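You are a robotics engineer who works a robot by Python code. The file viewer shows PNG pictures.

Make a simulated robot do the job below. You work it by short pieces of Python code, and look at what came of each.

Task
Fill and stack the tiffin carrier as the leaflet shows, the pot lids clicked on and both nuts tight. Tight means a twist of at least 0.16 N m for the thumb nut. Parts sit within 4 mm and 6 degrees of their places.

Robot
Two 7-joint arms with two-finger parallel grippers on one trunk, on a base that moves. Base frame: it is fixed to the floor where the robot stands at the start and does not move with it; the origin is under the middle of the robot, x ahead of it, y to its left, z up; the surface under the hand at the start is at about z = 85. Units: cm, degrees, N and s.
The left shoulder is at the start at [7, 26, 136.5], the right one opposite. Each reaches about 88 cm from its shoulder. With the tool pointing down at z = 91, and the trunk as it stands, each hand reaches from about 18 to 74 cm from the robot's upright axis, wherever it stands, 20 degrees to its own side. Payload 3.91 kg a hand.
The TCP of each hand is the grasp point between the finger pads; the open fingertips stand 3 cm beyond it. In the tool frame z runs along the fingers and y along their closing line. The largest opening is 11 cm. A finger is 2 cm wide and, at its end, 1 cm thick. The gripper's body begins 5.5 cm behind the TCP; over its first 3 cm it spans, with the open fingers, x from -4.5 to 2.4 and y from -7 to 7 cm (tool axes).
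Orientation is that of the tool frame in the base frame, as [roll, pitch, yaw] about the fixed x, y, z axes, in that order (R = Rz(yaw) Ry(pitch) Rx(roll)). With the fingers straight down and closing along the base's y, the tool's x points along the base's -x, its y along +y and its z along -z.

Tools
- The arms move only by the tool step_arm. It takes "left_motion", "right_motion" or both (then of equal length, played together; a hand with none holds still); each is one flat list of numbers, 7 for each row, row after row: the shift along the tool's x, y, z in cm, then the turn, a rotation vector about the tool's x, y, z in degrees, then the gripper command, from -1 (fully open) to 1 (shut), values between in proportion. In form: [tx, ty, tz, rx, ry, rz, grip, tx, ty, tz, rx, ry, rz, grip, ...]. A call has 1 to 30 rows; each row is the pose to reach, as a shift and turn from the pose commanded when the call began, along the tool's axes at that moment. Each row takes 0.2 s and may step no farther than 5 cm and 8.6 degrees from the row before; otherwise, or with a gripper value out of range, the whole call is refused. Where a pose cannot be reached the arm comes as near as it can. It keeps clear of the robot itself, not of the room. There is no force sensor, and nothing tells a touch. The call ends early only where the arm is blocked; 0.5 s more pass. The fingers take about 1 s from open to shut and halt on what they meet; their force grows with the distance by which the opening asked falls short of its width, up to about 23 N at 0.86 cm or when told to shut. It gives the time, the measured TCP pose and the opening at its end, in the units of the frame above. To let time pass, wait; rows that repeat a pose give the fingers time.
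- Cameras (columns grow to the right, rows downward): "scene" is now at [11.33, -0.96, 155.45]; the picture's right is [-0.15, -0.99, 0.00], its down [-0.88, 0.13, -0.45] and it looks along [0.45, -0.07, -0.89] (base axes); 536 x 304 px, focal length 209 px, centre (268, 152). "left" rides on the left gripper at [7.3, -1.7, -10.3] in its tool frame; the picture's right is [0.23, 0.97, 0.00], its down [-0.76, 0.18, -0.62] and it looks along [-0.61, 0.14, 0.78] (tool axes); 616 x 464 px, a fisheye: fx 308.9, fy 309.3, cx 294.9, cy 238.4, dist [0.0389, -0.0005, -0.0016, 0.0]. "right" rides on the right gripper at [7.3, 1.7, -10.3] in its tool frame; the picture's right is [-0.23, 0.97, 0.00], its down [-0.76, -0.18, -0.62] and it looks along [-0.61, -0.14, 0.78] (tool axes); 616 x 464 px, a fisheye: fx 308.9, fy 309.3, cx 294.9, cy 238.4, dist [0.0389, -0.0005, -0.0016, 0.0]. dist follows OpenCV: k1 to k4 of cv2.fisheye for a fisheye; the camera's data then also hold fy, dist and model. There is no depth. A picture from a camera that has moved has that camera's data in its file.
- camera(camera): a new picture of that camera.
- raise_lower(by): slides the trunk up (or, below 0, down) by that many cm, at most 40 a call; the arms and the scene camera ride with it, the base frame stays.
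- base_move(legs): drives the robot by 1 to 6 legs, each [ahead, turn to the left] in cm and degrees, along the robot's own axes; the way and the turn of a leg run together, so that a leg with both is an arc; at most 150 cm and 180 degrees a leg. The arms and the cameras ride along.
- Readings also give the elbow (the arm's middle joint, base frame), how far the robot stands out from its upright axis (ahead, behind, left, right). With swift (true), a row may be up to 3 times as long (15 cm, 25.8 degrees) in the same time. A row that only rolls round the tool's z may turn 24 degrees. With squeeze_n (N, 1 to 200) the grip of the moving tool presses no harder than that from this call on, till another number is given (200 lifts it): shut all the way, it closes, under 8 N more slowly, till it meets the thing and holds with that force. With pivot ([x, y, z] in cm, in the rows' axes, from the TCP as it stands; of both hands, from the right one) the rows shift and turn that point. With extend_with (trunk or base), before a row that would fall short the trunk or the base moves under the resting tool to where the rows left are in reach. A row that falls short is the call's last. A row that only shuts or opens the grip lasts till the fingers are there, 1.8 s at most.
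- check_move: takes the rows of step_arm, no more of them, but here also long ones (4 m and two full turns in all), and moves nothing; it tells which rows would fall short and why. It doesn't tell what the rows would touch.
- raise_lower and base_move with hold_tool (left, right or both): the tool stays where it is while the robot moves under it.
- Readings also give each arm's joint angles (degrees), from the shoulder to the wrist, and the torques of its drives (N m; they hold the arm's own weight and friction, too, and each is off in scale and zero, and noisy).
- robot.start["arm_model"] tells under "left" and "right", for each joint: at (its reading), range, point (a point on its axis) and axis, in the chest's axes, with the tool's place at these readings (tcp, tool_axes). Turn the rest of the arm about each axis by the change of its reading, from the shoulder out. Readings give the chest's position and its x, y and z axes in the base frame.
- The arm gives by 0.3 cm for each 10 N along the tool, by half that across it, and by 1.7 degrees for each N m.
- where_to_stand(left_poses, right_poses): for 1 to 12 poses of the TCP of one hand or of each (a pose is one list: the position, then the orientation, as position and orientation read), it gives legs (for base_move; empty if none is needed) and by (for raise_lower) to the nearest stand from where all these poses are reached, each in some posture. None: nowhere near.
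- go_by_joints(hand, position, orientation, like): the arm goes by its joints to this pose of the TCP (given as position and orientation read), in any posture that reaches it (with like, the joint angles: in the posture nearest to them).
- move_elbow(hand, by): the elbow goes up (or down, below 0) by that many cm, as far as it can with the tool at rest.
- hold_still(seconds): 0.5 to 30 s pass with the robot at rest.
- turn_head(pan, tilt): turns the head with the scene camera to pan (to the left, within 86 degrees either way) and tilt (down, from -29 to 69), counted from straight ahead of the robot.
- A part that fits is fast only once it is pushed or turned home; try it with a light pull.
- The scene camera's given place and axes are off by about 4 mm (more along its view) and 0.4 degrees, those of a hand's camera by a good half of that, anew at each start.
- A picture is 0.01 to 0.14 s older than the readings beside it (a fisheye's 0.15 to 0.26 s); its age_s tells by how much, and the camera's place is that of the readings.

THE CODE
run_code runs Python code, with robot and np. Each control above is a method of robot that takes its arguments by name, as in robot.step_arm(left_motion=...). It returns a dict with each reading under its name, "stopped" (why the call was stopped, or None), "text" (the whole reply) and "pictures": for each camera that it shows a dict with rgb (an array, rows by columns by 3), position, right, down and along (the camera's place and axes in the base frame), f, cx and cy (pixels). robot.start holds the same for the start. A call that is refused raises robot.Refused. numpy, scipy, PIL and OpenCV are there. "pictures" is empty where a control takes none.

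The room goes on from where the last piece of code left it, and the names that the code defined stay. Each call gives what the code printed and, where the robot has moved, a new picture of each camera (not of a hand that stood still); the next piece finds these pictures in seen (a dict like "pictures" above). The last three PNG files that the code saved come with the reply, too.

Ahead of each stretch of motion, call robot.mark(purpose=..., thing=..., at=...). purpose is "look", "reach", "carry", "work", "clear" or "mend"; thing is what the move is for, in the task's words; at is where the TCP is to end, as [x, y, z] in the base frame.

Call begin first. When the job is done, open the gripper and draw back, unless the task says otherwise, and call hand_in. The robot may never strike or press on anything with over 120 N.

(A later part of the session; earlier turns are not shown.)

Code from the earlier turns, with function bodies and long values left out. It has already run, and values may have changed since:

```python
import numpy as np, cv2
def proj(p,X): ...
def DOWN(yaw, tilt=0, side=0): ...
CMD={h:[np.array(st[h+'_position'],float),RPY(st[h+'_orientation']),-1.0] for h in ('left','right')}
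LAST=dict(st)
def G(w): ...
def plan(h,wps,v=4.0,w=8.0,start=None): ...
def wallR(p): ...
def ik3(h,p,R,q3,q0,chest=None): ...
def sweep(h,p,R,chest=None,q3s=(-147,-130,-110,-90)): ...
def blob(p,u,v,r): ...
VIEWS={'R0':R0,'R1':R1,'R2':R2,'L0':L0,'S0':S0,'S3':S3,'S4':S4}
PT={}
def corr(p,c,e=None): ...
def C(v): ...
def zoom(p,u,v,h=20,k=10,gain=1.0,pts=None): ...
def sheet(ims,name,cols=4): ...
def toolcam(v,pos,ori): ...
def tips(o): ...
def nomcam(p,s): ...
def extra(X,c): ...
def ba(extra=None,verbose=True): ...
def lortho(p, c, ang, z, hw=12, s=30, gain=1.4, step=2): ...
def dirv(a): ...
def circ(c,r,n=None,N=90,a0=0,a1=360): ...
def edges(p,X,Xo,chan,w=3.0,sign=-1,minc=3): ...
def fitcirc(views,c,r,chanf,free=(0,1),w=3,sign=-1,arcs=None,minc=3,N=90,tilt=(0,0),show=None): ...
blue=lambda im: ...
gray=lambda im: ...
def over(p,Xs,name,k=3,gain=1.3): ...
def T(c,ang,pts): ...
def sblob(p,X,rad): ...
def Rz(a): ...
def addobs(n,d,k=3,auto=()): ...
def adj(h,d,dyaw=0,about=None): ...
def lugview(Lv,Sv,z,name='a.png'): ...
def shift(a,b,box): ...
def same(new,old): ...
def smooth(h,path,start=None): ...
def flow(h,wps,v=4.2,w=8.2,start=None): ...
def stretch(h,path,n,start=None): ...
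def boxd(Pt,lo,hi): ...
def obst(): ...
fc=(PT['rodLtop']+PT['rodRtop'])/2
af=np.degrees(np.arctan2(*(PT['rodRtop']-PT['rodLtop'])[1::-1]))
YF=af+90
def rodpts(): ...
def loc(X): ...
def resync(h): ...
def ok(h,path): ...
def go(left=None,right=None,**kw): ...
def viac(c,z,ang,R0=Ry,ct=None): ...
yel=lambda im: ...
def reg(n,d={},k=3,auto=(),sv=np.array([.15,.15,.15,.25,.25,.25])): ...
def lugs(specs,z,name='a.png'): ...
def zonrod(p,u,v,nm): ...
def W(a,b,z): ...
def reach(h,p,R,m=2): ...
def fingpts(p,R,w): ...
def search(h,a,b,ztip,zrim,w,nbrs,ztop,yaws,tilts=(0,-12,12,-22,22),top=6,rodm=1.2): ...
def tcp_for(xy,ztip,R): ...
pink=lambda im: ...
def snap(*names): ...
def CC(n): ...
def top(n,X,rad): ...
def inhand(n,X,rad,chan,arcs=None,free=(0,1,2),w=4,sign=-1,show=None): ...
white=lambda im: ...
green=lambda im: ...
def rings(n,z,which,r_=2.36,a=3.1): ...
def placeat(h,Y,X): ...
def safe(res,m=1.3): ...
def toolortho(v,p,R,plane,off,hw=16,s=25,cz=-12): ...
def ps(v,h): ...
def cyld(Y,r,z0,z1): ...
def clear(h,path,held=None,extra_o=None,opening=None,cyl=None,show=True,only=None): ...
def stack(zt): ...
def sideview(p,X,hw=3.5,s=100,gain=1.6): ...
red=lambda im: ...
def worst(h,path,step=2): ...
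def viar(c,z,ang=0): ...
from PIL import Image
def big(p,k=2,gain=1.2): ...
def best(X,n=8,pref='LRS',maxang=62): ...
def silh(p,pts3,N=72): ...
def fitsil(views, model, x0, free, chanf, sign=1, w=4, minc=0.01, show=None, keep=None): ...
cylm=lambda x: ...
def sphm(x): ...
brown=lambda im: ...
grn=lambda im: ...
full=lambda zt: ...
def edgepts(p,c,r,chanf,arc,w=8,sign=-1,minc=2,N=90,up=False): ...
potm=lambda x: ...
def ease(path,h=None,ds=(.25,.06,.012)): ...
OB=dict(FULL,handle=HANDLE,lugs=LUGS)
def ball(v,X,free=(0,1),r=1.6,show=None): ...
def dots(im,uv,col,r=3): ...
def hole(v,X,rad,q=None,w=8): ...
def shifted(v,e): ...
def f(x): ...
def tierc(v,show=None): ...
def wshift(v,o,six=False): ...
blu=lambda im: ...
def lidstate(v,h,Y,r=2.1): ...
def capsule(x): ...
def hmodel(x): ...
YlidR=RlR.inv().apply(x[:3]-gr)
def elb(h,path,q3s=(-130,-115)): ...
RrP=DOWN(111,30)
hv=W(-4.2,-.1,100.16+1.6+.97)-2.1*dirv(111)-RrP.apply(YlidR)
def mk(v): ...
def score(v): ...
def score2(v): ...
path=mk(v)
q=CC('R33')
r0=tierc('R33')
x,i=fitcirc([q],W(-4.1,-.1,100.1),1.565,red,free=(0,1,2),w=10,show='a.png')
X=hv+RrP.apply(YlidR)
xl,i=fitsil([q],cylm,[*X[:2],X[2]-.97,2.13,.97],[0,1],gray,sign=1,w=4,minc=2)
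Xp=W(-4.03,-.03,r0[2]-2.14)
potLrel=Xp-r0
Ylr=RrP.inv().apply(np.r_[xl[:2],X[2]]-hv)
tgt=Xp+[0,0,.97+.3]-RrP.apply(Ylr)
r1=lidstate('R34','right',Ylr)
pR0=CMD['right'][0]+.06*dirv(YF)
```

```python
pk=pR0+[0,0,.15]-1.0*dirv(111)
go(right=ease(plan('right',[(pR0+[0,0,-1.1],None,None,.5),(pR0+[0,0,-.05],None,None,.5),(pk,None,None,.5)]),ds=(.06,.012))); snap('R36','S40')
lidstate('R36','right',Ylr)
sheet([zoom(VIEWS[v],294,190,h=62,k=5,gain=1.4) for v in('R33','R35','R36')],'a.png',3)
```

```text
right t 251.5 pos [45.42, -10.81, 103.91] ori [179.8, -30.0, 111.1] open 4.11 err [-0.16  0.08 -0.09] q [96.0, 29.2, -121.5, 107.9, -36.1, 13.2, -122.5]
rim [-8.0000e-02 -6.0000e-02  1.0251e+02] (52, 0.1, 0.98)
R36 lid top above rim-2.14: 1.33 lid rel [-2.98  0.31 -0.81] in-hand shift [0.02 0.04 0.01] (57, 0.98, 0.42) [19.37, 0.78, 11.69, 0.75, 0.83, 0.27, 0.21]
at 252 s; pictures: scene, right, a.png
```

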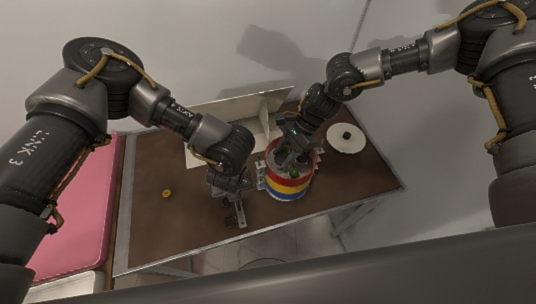

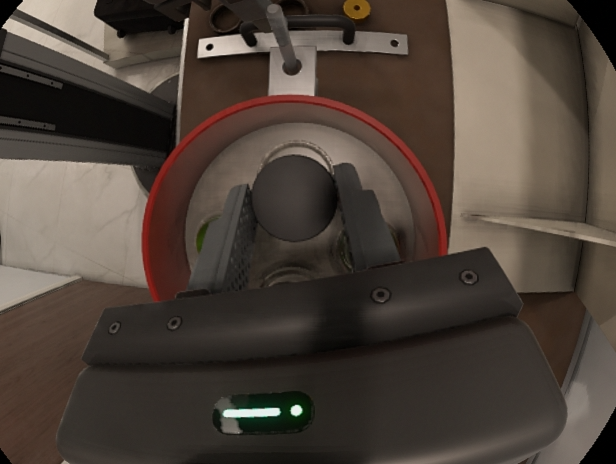

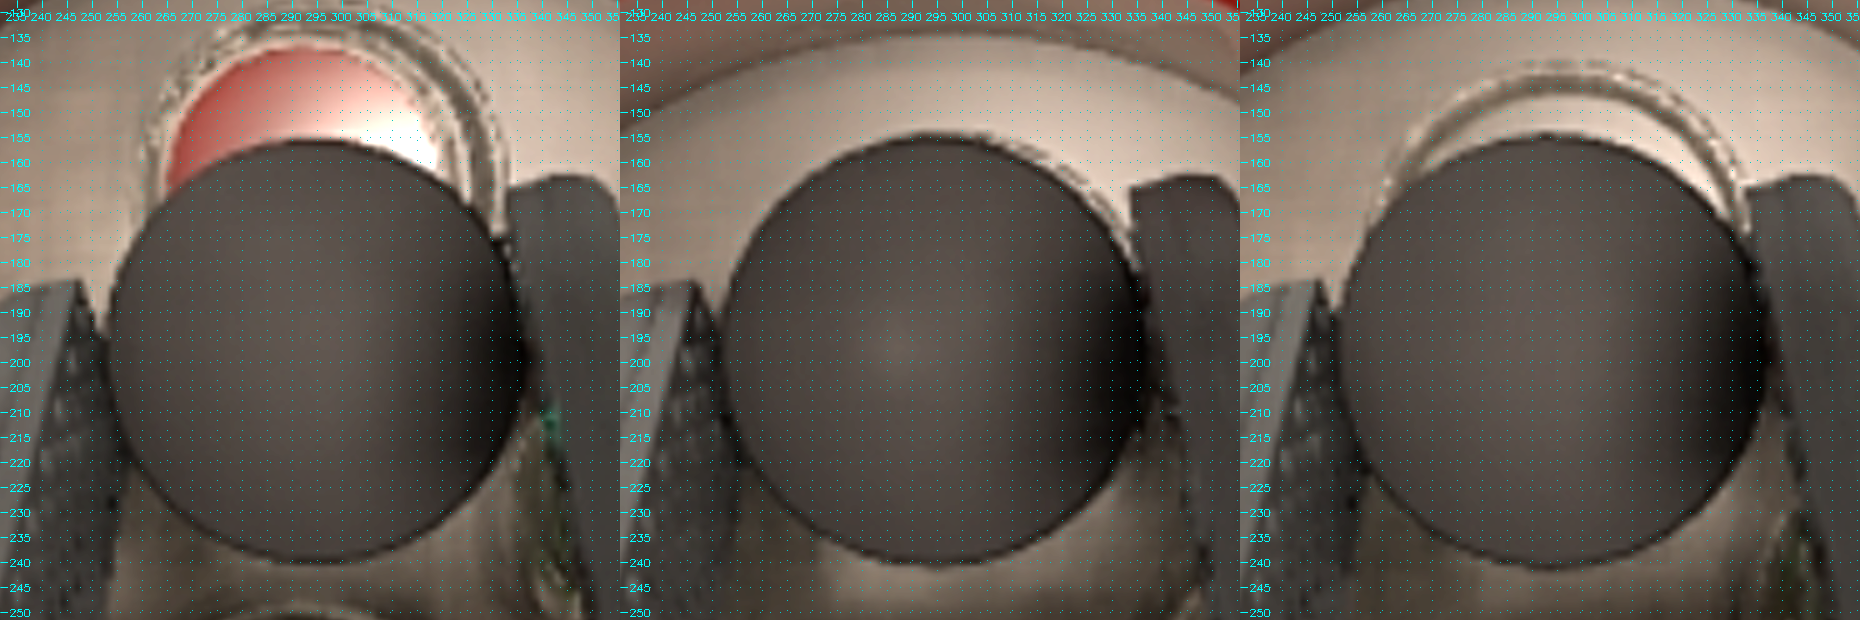

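```python
p1=CMD['right'][0].copy(); d=-.97*dirv(af)-.29*dirv(YF)
robot.mark(purpose='carry',thing='second pot',at=list(p1+d-[0,0,1.3]))
go(right=ease(plan('right',[(p1+d+[0,0,-.2],None,None,.55),(p1+d+[0,0,-1.36],None,None,.42)]),ds=(.06,.012))); snap('R37')
lidstate('R37','right',Ylr)
sheet([zoom(VIEWS[v],294,190,h=62,k=5,gain=1.4) for v in('R35','R37')],'a.png',2)
b=best(PT['knob'],8); print(b)
sheet([cv2.putText(cv2.resize(zoom(VIEWS[v],u,w,h=int(3300/d),k=3,gain=1.4),(470,470)),v,(20,60),0,1,(255,255,0),2) for d,v,e,u,w in b],'b.png',4)
```

```text
right t 253.1 pos [45.11, -9.87, 102.55] ori [179.9, -30.0, 111.0] open 4.11 err [-0.05  0.1  -0.09] q [94.1, 27.9, -121.5, 107.3, -35.5, 11.6, -122.5]
rim [-1.5000e-01 -4.0000e-02  1.0238e+02] (47, 0.1, 0.96)
R37 lid top above rim-2.14: 0.10 lid rel [-3.88  0.   -2.04] in-hand shift [-0.02 -0.1  -0.01] (50, 0.62, 0.44) [18.6, 1.52, 11.17, 0.98, 0.73, 0.25, 0.13]
[(np.float64(17.7), 'R4', 25, 467, 158), (np.float64(21.0), 'R3', 40, 432, 81), (np.float64(23.9), 'R21', 61, 436, 280), (np.float64(26.5), 'R16', 46, 548, 132), (np.float64(28.2), 'R8', 37, 336, 229), (np.float64(33.6), 'R12', 61, 368, 91), (np.float64(33.6), 'R13', 61, 368, 91), (np.float64(33.6), 'R14', 61, 368, 91)]
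at 253 s; pictures: scene, right, a.png, b.png
```

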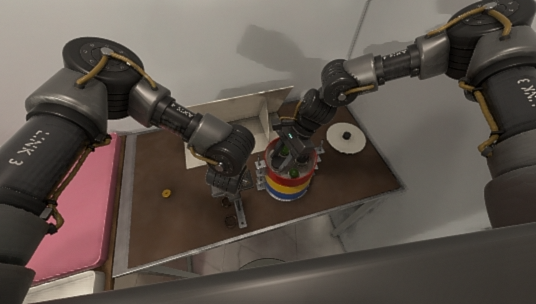

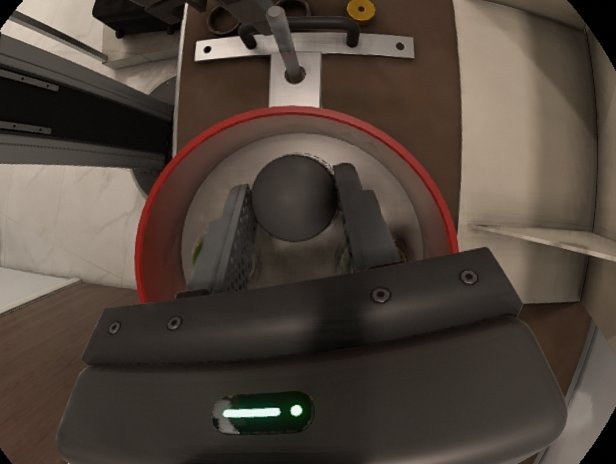

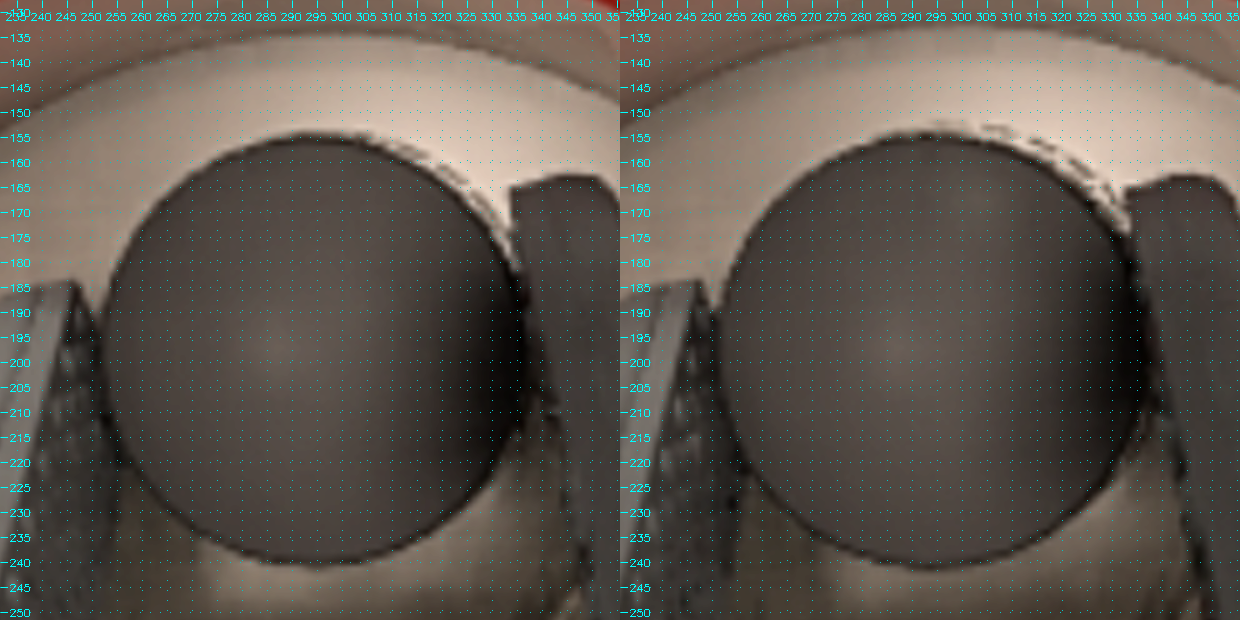

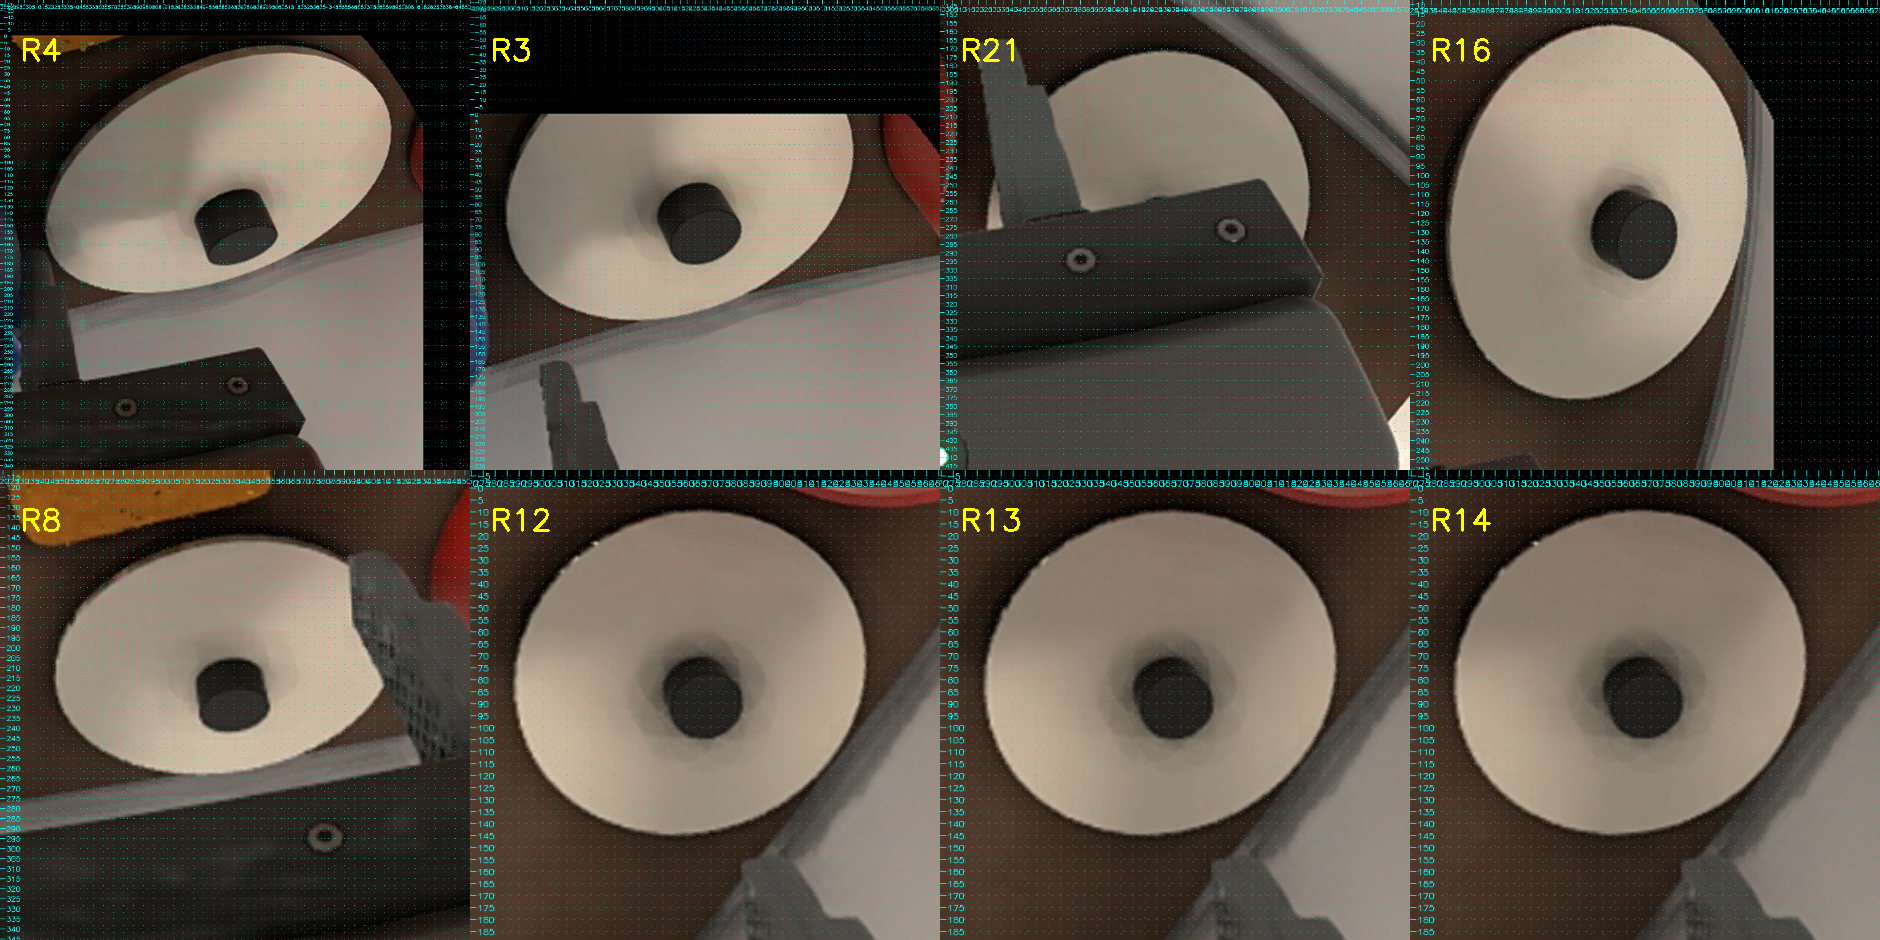

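```python
for v in('R4','R3','R16','R8','R12','L37','L50'):
    q=C(v)
    try:
        a,i=fitcirc([q],[60.78,-41.67,86.35],8.2,gray,free=(0,1,3),w=10,minc=4)
        k,j=fitsil([q],cylm,[a[0],a[1],86.35,1.45,1.65],[0,1,3,4],gray,sign=1,w=6,minc=4)
        print(v,a[:4],i,k,j)
    except Exception as e: print(v,e)
print(fitcirc([C(v) for v in('R4','R3','R16','R8','R12','L37','L50')],[60.78,-41.67,86.35],8.2,gray,free=(0,1,2,3),w=10,minc=4))
q=C('R4'); Image.fromarray(zoom(q,440,70,h=60,k=8,gain=3.0)).save('a.png')
for y,t in((0,0),(30,0),(60,0),(100,0),(-40,10),(-20,15),(0,15),(20,15),(-60,15),(-30,20)):
    R=DOWN(y,t); g=tcp_for(PT['knob'],86.7,R); res=clear('right',[(g,R,G(4.5))],show=False); print(y,t,{k:v for k,v in res.items() if v[0]<6},reach('right',g,R)); elb('right',[(g,R,0),(g+[0,0,7],R,0),(g+[-4,8,18],R,0),(np.r_[fc[:2],113],R,0),(np.r_[fc[:2],106],R,0)],(-120,))
```

```text
R4 [ 61.209 -42.303  86.35    8.452] (90, 0.1, 0.98) [ 61.211 -42.294  86.35    1.676   1.871] (72, 0.03, 1.0)
R3 [ 60.747 -41.63   86.35    8.074] (64, 0.1, 0.98) [ 60.754 -41.662  86.35    1.602   1.781] (72, 0.04, 1.0)
R16 [ 60.645 -41.667  86.35    8.158] (90, 0.1, 0.98) [ 60.657 -41.674  86.35    1.608   1.832] (72, 0.06, 1.0)
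R8 [ 60.744 -41.872  86.35    8.119] (74, 0.19, 0.93) [ 60.725 -41.883  86.35    1.594   1.778] (72, 0.12, 1.0)
R12 [ 60.816 -41.675  86.35    8.082] (90, 0.09, 0.97) [ 60.808 -41.709  86.35    1.61    1.757] (72, 0.22, 0.96)
L37 [ 60.709 -41.502  86.35    8.113] (66, 0.1, 1.0) [ 60.752 -41.551  86.35    1.567   1.773] (72, 0.22, 0.99)
L50 [ 60.613 -41.298  86.35    8.117] (90, 0.1, 1.0) [ 60.635 -41.317  86.35    1.577   1.797] (72, 0.23, 0.99)
(array([ 60.771, -41.685,  86.302,   8.105,   0.   ,   0.   ]), (456, 0.5, 0.52))
0 0 {'wallR': (3.2, 'wrist', 0)} (np.float64(23.0), array([  75.,   31., -110.,   45.,  -61.,    9.,  -70.]))
-120 [11.9, 9.3, 8.2, 20.5, 20.4]
30 0 {'wallR': (3.2, 'wrist', 0)} (np.float64(23.0), array([  75.,   31., -110.,   45.,  -61.,    9., -100.]))
-120 [11.9, 9.3, 8.2, 20.5, 20.4]
60 0 {'wallR': (3.2, 'wrist', 0)} (np.float64(23.0), array([  75.,   31., -110.,   45.,  -61.,    9., -130.]))
-120 [11.9, 9.3, 8.2, 20.5, 20.4]
100 0 {'wallR': (3.2, 'wrist', 0)} (np.float64(11.2), array([  80.,   30., -125.,   50.,  -52.,   17., -161.]))
-120 [11.9, 9.3, 8.2, 20.5, 20.4]
-40 10 {'wallR': (1.9, 'cam', 0)} (np.float64(28.0), array([  76.,   36., -110.,   62.,  -56.,   -7.,  -21.]))
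-120 [9.5, 7.6, 8.2, 24.0, 23.8]
-20 15 {'wallR': (3.6, 'cam', 0)} (np.float64(35.1), array([  75.,   41., -110.,   70.,  -49.,  -13.,  -40.]))
-120 [7.2, 5.4, 6.4, 24.2, 23.9]
0 15 {'wallR': (4.2, 'wrist', 0)} (np.float64(37.0), array([  75.,   43., -110.,   71.,  -45.,   -8.,  -62.]))
-120 [6.0, 4.3, 4.8, 21.7, 21.4]
20 15 {'wallR': (1.5, 'wrist', 0)} (np.float64(37.0), array([  75.,   44., -110.,   68.,  -43.,   -1.,  -84.]))
-120 [5.5, 3.7, 3.6, 19.0, 18.6]
-60 15 {'wallR': (2.7, 'cam', 0)} (np.float64(23.9), array([  76.,   33., -110.,   61.,  -60.,  -13.,    1.]))
-120 [11.1, 9.1, 10.3, 27.1, 26.9]
-30 20 {'wallR': (3.8, 'cam', 0)} (np.float64(35.0), array([  75.,   41., -110.,   74.,  -49.,  -21.,  -27.]))
-120 [7.3, 5.7, 7.5, 27.1, 26.8]
at 253 s; pictures: a.png
```

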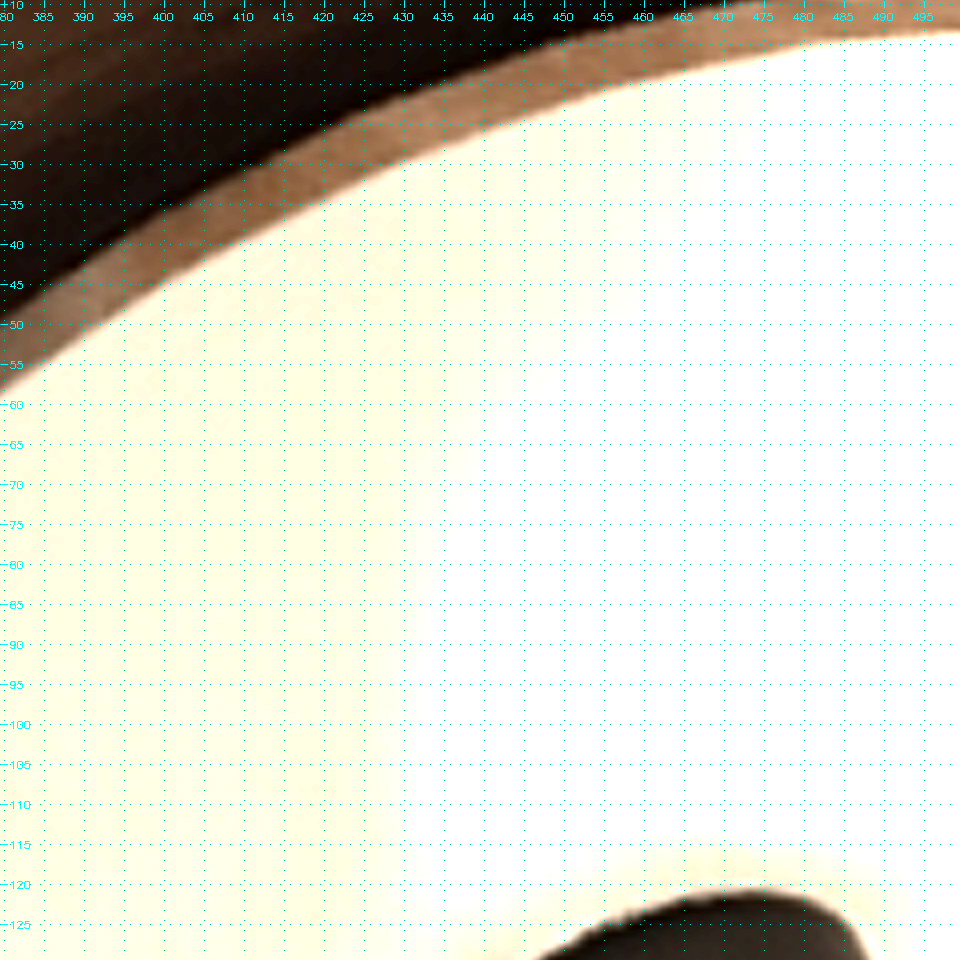

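```python
PT['knob']=np.array([60.77,-41.68,88.1])
for y,t in((98,-10),(98,-15),(80,-15),(60,-15),(60,-20),(45,-15),(110,-15)):
    R=DOWN(y,t); g=tcp_for(PT['knob'],86.7,R); res=clear('right',[(g,R,G(4.5))],show=False); print(y,t,{k:v for k,v in res.items() if v[0]<6},reach('right',g,R),reach('right',np.r_[fc[:2],106],R)); elb('right',[(g,R,0),(g+[0,0,6],R,0),(g+[-2,6,14],R,0),(g+[-4,14,22],R,0),(np.r_[fc[:2],113],R,0),(np.r_[fc[:2],106],R,0)],(-120,))
```

```text
98 -10 {} (np.float64(17.7), array([  80.,   27., -125.,   54.,  -56.,    5., -154.])) (np.float64(20.4), array([ 106.,    6., -125.,  112.,  -64.,    5.,  -87.]))
-120 [12.9, 10.9, 10.9, 14.7, 25.2, 25.0]
98 -15 {} (np.float64(19.9), array([  80.,   26., -125.,   55.,  -59.,    0., -152.])) (np.float64(16.2), array([ 106.,    3., -125.,  110.,  -68.,    6.,  -86.]))
-120 [13.9, 11.8, 12.2, 16.4, 27.5, 27.3]
80 -15 {} (np.float64(20.8), array([  78.,   21., -125.,   44.,  -63.,    7., -140.])) (np.float64(16.4), array([ 106.,    3., -125.,  106.,  -68.,   11.,  -72.]))
-120 [16.6, 13.9, 13.7, 17.5, 27.2, 27.1]
60 -15 {} (np.float64(13.4), array([  72.,   12., -125.,   16.,  -71.,   19., -136.])) (np.float64(17.6), array([ 105.,    4., -125.,  104.,  -66.,   16.,  -56.]))
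-120 [None, 16.7, 15.0, 18.2, 26.4, 26.3]
60 -20 {} None (np.float64(13.1), array([ 104.,    1., -125.,   99.,  -71.,   20.,  -58.]))
-120 [None, 20.7, None, None, 28.4, 28.3]
45 -15 {'wallR': (5.3, 'body', 0)} None (np.float64(19.1), array([ 105.,    6., -125.,  102.,  -65.,   19.,  -43.]))
-120 [None, 21.4, 15.8, None, 25.4, 25.4]
110 -15 {} (np.float64(10.0), array([  81.,   28., -125.,   60.,  -56.,   -3., -162.])) (np.float64(16.3), array([ 106.,    3., -125.,  112.,  -68.,    2.,  -95.]))
-120 [12.3, 10.4, 11.1, 15.5, 27.4, 27.2]
at 253 s; pictures: none, as the robot has not moved
```

```python
def handpts(h,pose=None,w=None):
    p,R,g=pose or CMD[h]; s=1 if h=='right' else -1; w=(w if w is not None else (1-g)*5.5)/2; hw=max(5.4,w+1.6); o=[]
    def box(a,b,d=1.0):
        gx=[np.linspace(a[k],b[k],max(2,int((b[k]-a[k])/d)+1)) for k in range(3)]; X=np.stack(np.meshgrid(*gx),-1).reshape(-1,3)
        o.append(X[np.any((X==a)|(X==b),axis=1)])
    for t in(-1,1): box([-1,min(t*w,t*(w+1.45)),-5.5],[1,max(t*w,t*(w+1.45)),3])
    box([-2.4,-hw,-11.3],[2.4,hw,-5.5]); box([-4.6,-1.8,-10],[0,1.8,-5.7]); box([5.7,1.7*s-1.9,-14.5],[9.6,1.7*s+1.9,-9.6]); box([2,-2,-14.5],[6,2,-12])
    for r,z0,z1 in((3.9,-14,-11),(5.3,-22,-14),(6.5,-32,-22)):
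        for z in np.arange(z0,z1+.1,1.5): o.append(circ([0,0,z],r,N=28))
    return p+R.apply(np.vstack(o))
RK=DOWN(82,-15); gK=tcp_for(PT['knob'],86.75,RK); zK=RK.apply([0,0,1]); p0=CMD['right'][0]
rel=plan('right',[(None,None,5.1)])
path=ease(flow('right',[(p0+[0,0,2.5],None,5.1,2.5),(p0+[.3,-.5,6.5],DOWN(109,25),5.1,4),([49,-16,112],DOWN(100,10),5.1),([53.5,-25,109.5],DOWN(90,-6),5.1),([58.5,-35,101],DOWN(84,-14),5.1),(gK-5*zK,RK,5.1,3.5)],start=rel[-1]))
OB2=dict(OB,other=handpts('left'))
res=[clear('right',[w],extra_o=OB2,show=False) for w in path]; print([min((v[0],k,v[1]) for k,v in r.items()) for r in res]); elb('right',path,(-115,)); print(ok('right',path))
for y in(82,60,45,30):
    R=DOWN(y,-15); print(y); clear('right',[(np.r_[fc[:2],z],R,0.4) for z in(106,109,112)],extra_o=OB2,only=['other','stand','rodL','rodR'])
```

```text
[(1.2, 'tiers', 'fing'), (1.4, 'tiers', 'fing'), (3.0, 'tiers', 'fing'), (4.5, 'tiers', 'fing'), (5.5, 'tiers', 'fing'), (5.9, 'tiers', 'fing'), (5.6, 'rodR', 'fing'), (2.7, 'rodR', 'fing'), (1.8, 'rodR', 'fing'), (3.5, 'rodR', 'fing'), (5.2, 'lugs', 'fing'), (5.4, 'stand', 'cam'), (5.0, 'stand', 'cam'), (5.6, 'stand', 'cam'), (7.3, 'stand', 'cam'), (9.1, 'stand', 'cam'), (8.5, 'wallR', 'back'), (8.3, 'wallR', 'back'), (8.2, 'wallR', 'back'), (8.1, 'wallR', 'back'), (8.1, 'wallR', 'back')]
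-115 [12.0, 11.9, 12.1, 12.4, 12.6, 12.9, 13.1, 13.1, 13.2, 13.1, 12.8, 12.6, 12.6, 12.8, 13.1, 13.7, 14.3, 14.5, 14.6, 14.6, 14.6]
True
82
right 3 {'other': (5.5, 'wrist', 0)}
60
right 3 {'rodL': (5.5, 'body', 0)}
45
right 3 {'rodL': (4.9, 'body', 0)}
30
right 3 {'rodL': (5.2, 'body', 0)}
at 253 s; pictures: scene
```

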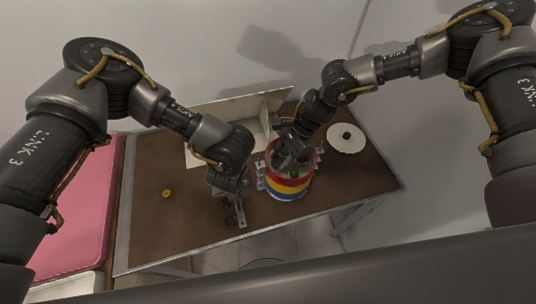

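```python
robot.mark(purpose='clear',thing='second pot lid',at=list(p0+[0,0,7]))
go(right=rel,quiet=True)
robot.mark(purpose='reach',thing='white lid',at=list(gK))
go(right=path); snap('R38','S41'); q=CC('R38'); print('wall',wallR(np.array(LAST['right_elbow'])))
a,i=fitcirc([q],[60.78,-41.67,86.3],8.1,gray,free=(0,1,2),w=12,minc=4); print(a,i)
k,j=fitsil([q],cylm,[a[0],a[1],a[2],1.6,1.8],[0,1,3,4],gray,sign=1,w=6,minc=4); print(k,j)
p=C('S41'); r,i=fitcirc([p],np.r_[fc[:2],102.3],8.0,red,free=(0,1),w=3,minc=1); print(loc(r[:3]),i)
pts=np.vstack([circ(W(s*4,0,100.46)+np.r_[r[:2]-fc[:2],0],2.14,N=24) for s in(-1,1)])
im=zoom(VIEWS['S41'],288,160,h=30,k=14,gain=1.4,pts=np.vstack([proj(p,pts)]+[silh(p,sphm([*(W(0,s*4.6,99.0)+np.r_[r[:2]-fc[:2],0]),1.6]),24)[0] for s in(-1,1)])); sheet([im],'a.png',1)
```

```text
right t 258.7 pos [61.0, -39.97, 94.54] ori [179.8, 15.1, 81.7] open 5.07 err [-0.02 -0.08 -0.09] q [85.5, 23.6, -127.2, 56.0, -65.2, 6.4, -134.6]
wall 15.004593720000003
[ 60.739 -41.513  86.61    8.1     0.      0.   ] (80, 0.11, 0.97)
[ 60.739 -41.521  86.61    1.607   1.789] (72, 0.22, 0.93)
[  0.37   0.2  102.3 ] (63, 0.27, 0.67)
at 259 s; pictures: scene, right, a.png
```

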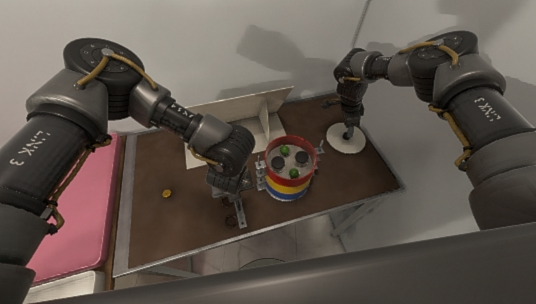

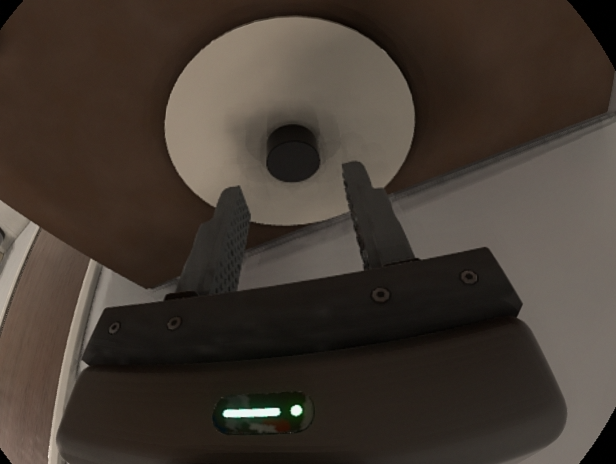

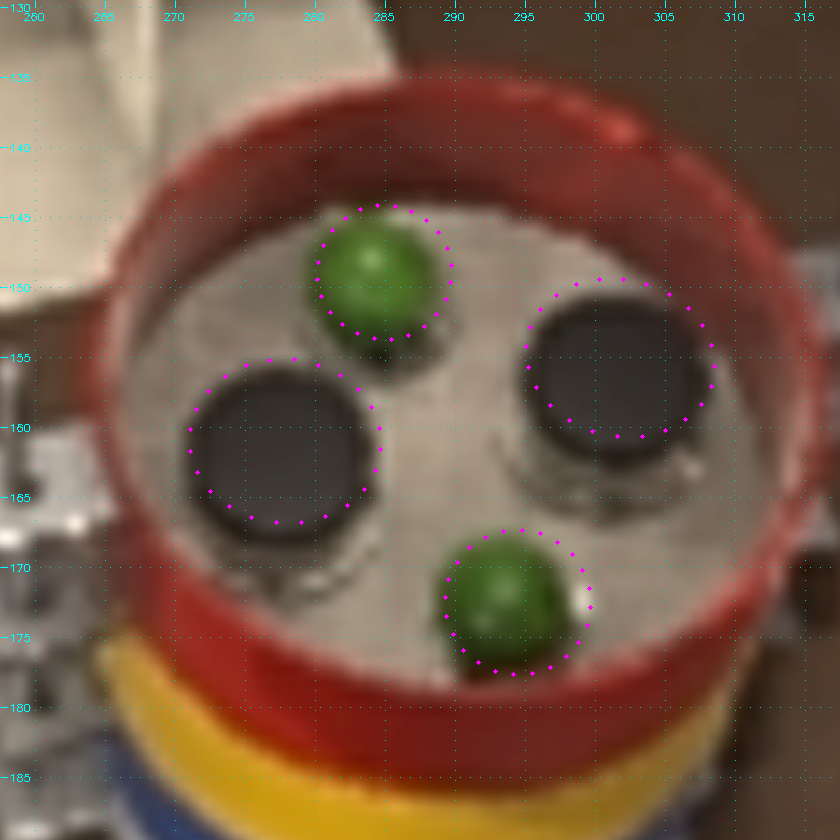

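```python
gK=tcp_for(np.array([60.74,-41.52,0]),86.98,RK)
go(right=ease(plan('right',[(gK-1.5*zK,None,None,2.0),(gK,None,None,1.0)]),ds=(.15,)),quiet=True)
go(right=plan('right',[(None,None,0)]),squeeze_n=200); snap('R39'); q=CC('R39')
a,i=fitcirc([q],[60.74,-41.52,86.55],8.1,gray,free=(0,1,2),w=12,minc=4,show='a.png'); print(a,i)
print(fitcirc([q],a[:3],8.1,gray,free=(0,1,2,4,5),w=4,minc=4))
Yw=RK.inv().apply(a[:3]-gK); print(Yw)
```

```text
right t 260.7 pos [60.76, -40.93, 90.07] ori [180.0, 15.0, 81.7] open 3.11 err [-0.05  0.08  0.04] q [79.9, 21.6, -128.9, 48.1, -60.8, 8.1, -137.4]
[ 60.688 -41.594  86.51    8.1     0.      0.   ] (78, 0.11, 0.97)
(array([ 6.0688e+01, -4.1593e+01,  8.6516e+01,  8.1000e+00,  1.5600e-01,
       -4.6000e-02]), (78, 0.1, 0.97))
[ 0.33406404 -0.04119513  3.55783713]
at 261 s; pictures: scene, right, a.png
```

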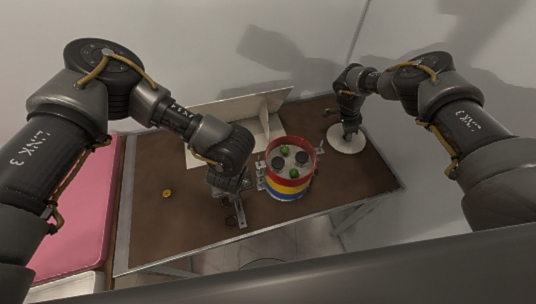

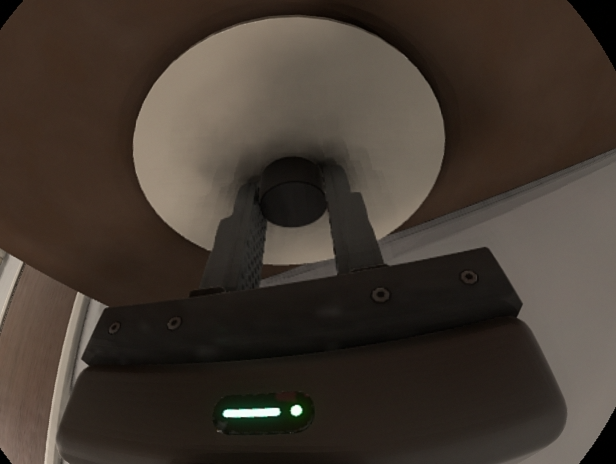

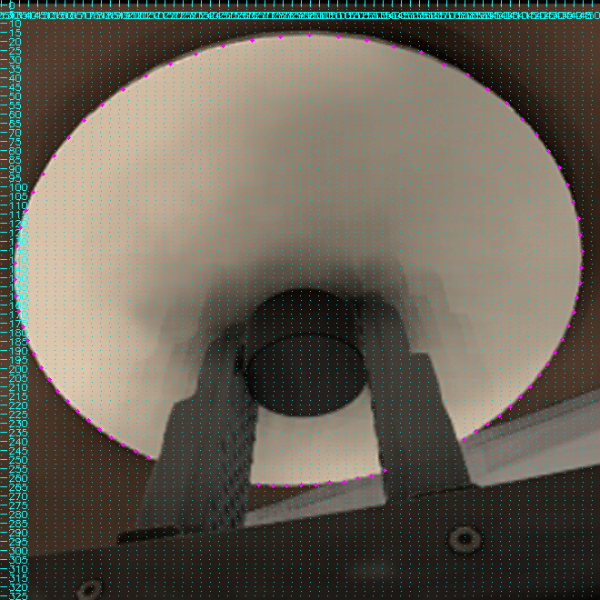

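```python
RK2=DOWN(76,-15); p0=CMD['right'][0]
hv=W(-.1,-.07,104.3)-RK2.apply(Yw); top_=hv+[0,0,5.3]
path=ease(flow('right',[(p0+[0,.3,3],None,None,2.5),([59.5,-37.5,100],DOWN(81,-15),None,4.2),([56,-31,110.5],DOWN(80,-15),None,4.2),([51.5,-23,113.3],DOWN(78,-15),None,4.2),(top_+[.3,-.6,0],RK2,None,3.6),(top_-[0,0,1.2],RK2,None,1.5),(hv,RK2,None,1.6)]))
res=[clear('right',[w],extra_o=OB2,opening=3.1,cyl=(Yw,8.1,.9),show=False) for w in path]; print([min((v[0],k,v[1]) for k,v in r.items()) for r in res]); elb('right',path,(-115,))
assert min(min(v[0] for v in r.values()) for r in res)>=.9
robot.mark(purpose='carry',thing='white lid',at=list(hv-[0,0,1.7]))
go(right=path); snap('R40','L64','S42'); q=CC('R40')
a,i=fitcirc([q],hv+RK2.apply(Yw),8.1,gray,free=(0,1,2,4,5),w=6,minc=4); print(loc(a[:3]),a[4:],i)
over(q,[circ(W(-.1,-.07,102.35),8,N=120),PT['rodLtop'],PT['rodRtop'],np.r_[PT['rodLtop'][:2],101.6]],'a.png',k=2)
Image.fromarray(big(VIEWS['L64'],2,1.4)).save('b.png')
```

```text
[(1.8, 'wallR', 'cyl'), (1.9, 'wallR', 'cyl'), (2.4, 'wallR', 'cyl'), (3.7, 'wallR', 'cyl'), (5.4, 'wallR', 'cyl'), (6.6, 'stand', 'cam'), (6.0, 'stand', 'cam'), (5.2, 'lugs', 'cyl'), (4.4, 'rodR', 'cyl'), (1.8, 'rodR', 'cyl'), (0.9, 'rodR', 'cyl'), (1.6, 'rodR', 'cyl'), (1.8, 'rodR', 'cyl'), (1.8, 'rodR', 'cyl'), (1.7, 'rodR', 'cyl'), (1.6, 'rodR', 'cyl'), (1.7, 'rodR', 'cyl'), (1.6, 'rodL', 'cyl'), (1.6, 'rodL', 'cyl'), (1.4, 'tiers', 'cyl'), (1.2, 'tiers', 'cyl'), (1.1, 'tiers', 'cyl'), (1.1, 'tiers', 'cyl')]
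-115 [15.7, 15.2, 14.3, 13.4, 12.9, 12.7, 12.8, 13.1, None, None, None, 17.9, 19.7, 21.7, 23.9, 25.7, 26.6, 26.7, 26.7, 26.7, 26.7, 26.7, 26.7]
right t 265.4 pos [45.39, -12.24, 107.72] ori [179.7, 14.7, 75.8] open 3.11 err [-0.02 -0.01 -0.1 ] q [106.2, 3.4, -122.1, 106.0, -70.0, 13.1, -68.2]
[-1.7000e-01 -5.0000e-02  1.0428e+02] [-0.447 -0.055] (70, 0.19, 0.87)
at 265 s; pictures: scene, right, a.png, b.png
```

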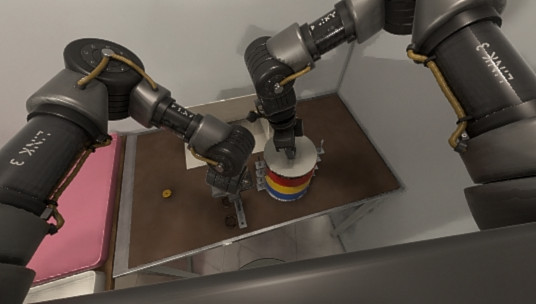

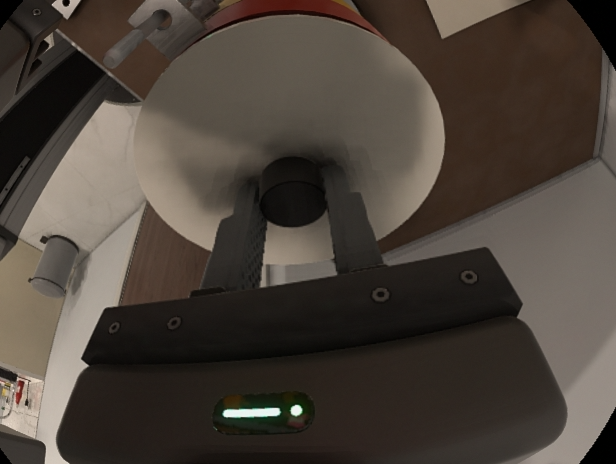

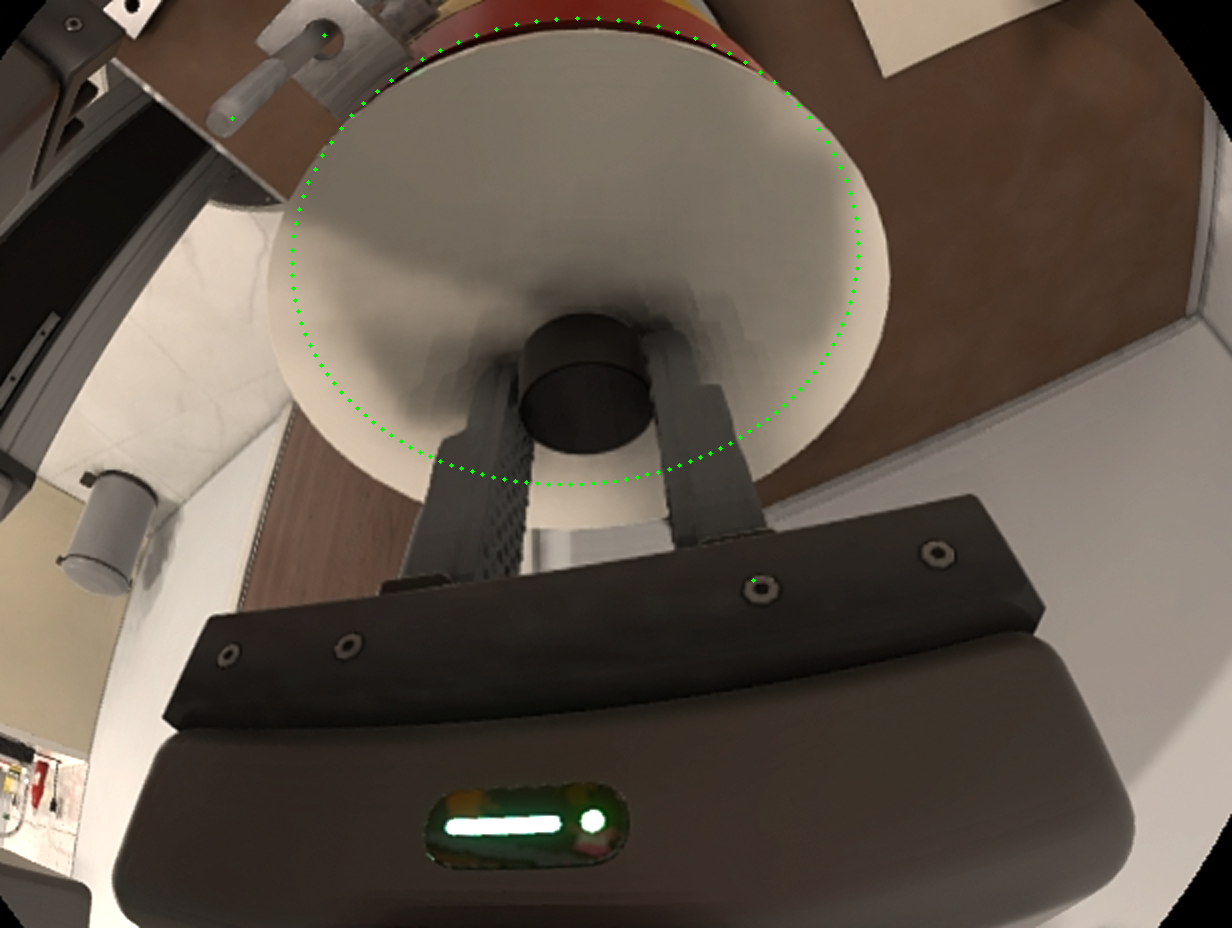

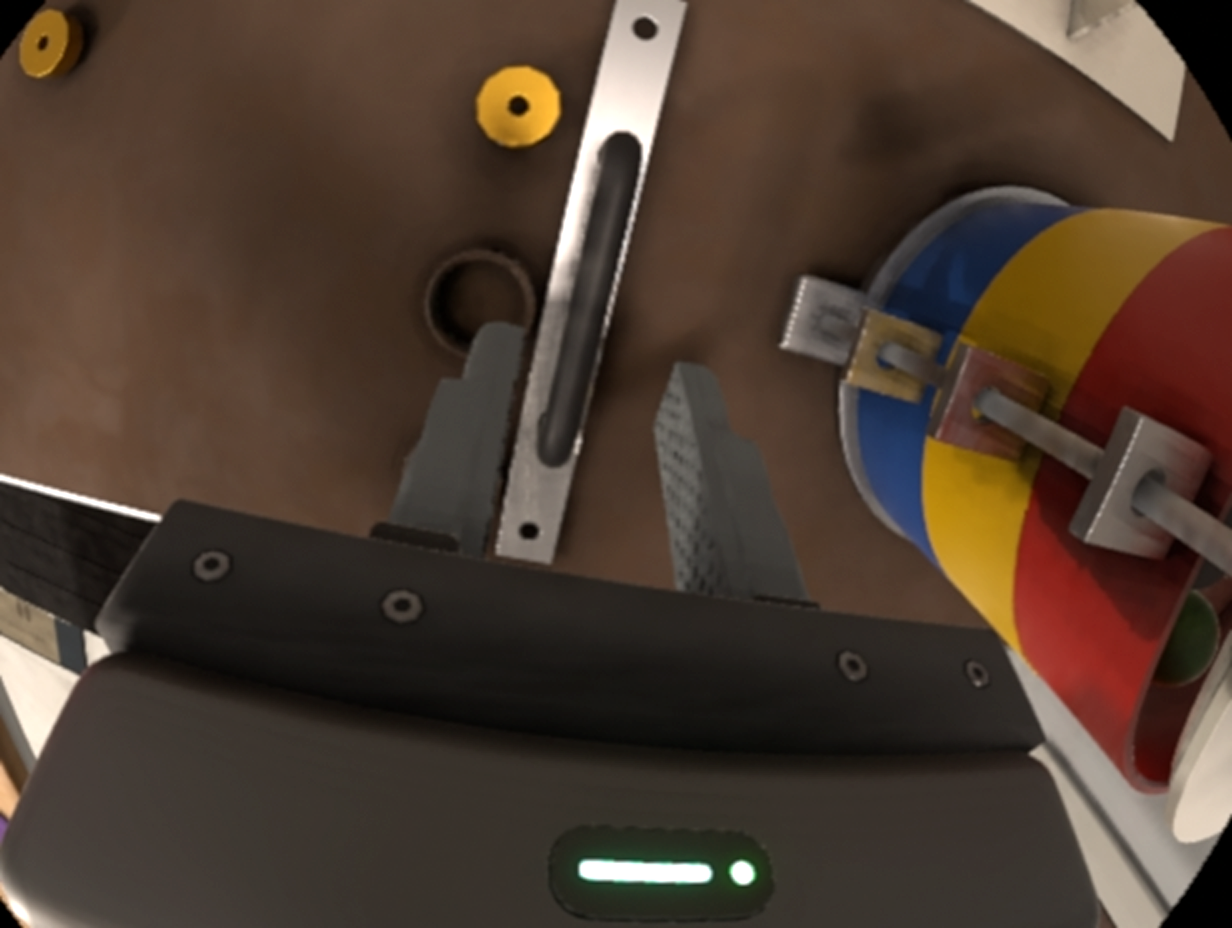

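```python
print([shift('L63','L64',b) for b in((230,25,290,85),(385,130,440,190),(535,200,600,280))])
sheet([zoom(VIEWS['R40'],150,35,h=50,k=8,gain=1.6),zoom(VIEWS['R40'],330,20,h=50,k=8,gain=2.2)],'a.png',2)
for nm,v in(('R34','R34'),('R37','R37'),('R33','R33')):
    qq=CC(v); r=tierc(v); X=np.r_[PT['rodLtop'][:2],r[2]-.7]; print(v,proj(qq,X).round(1),proj(qq,PT['rodLtop']).round(1))
qq=CC('R37'); sheet([zoom(VIEWS['R37'],290,50,h=50,k=8,gain=1.3)],'b.png',1)
```

```text
[(array([ 0.41, -0.65], dtype=float32), 0.993), (array([ 0.7 , -0.64], dtype=float32), 0.979), (array([ 1.72, -1.54], dtype=float32), 0.978)]
rim [-1.5000e-01 -1.0000e-02  1.0243e+02] (49, 0.1, 0.96)
R34 [296.8  82.4] [280.9  36. ]
rim [-1.5000e-01 -4.0000e-02  1.0238e+02] (47, 0.1, 0.96)
R37 [294.2  74.2] [274.9  18.5]
rim [-1.6000e-01 -8.0000e-02  1.0242e+02] (54, 0.1, 0.98)
R33 [292.  58.] [276.3   9.4]
at 265 s; pictures: a.png, b.png
```

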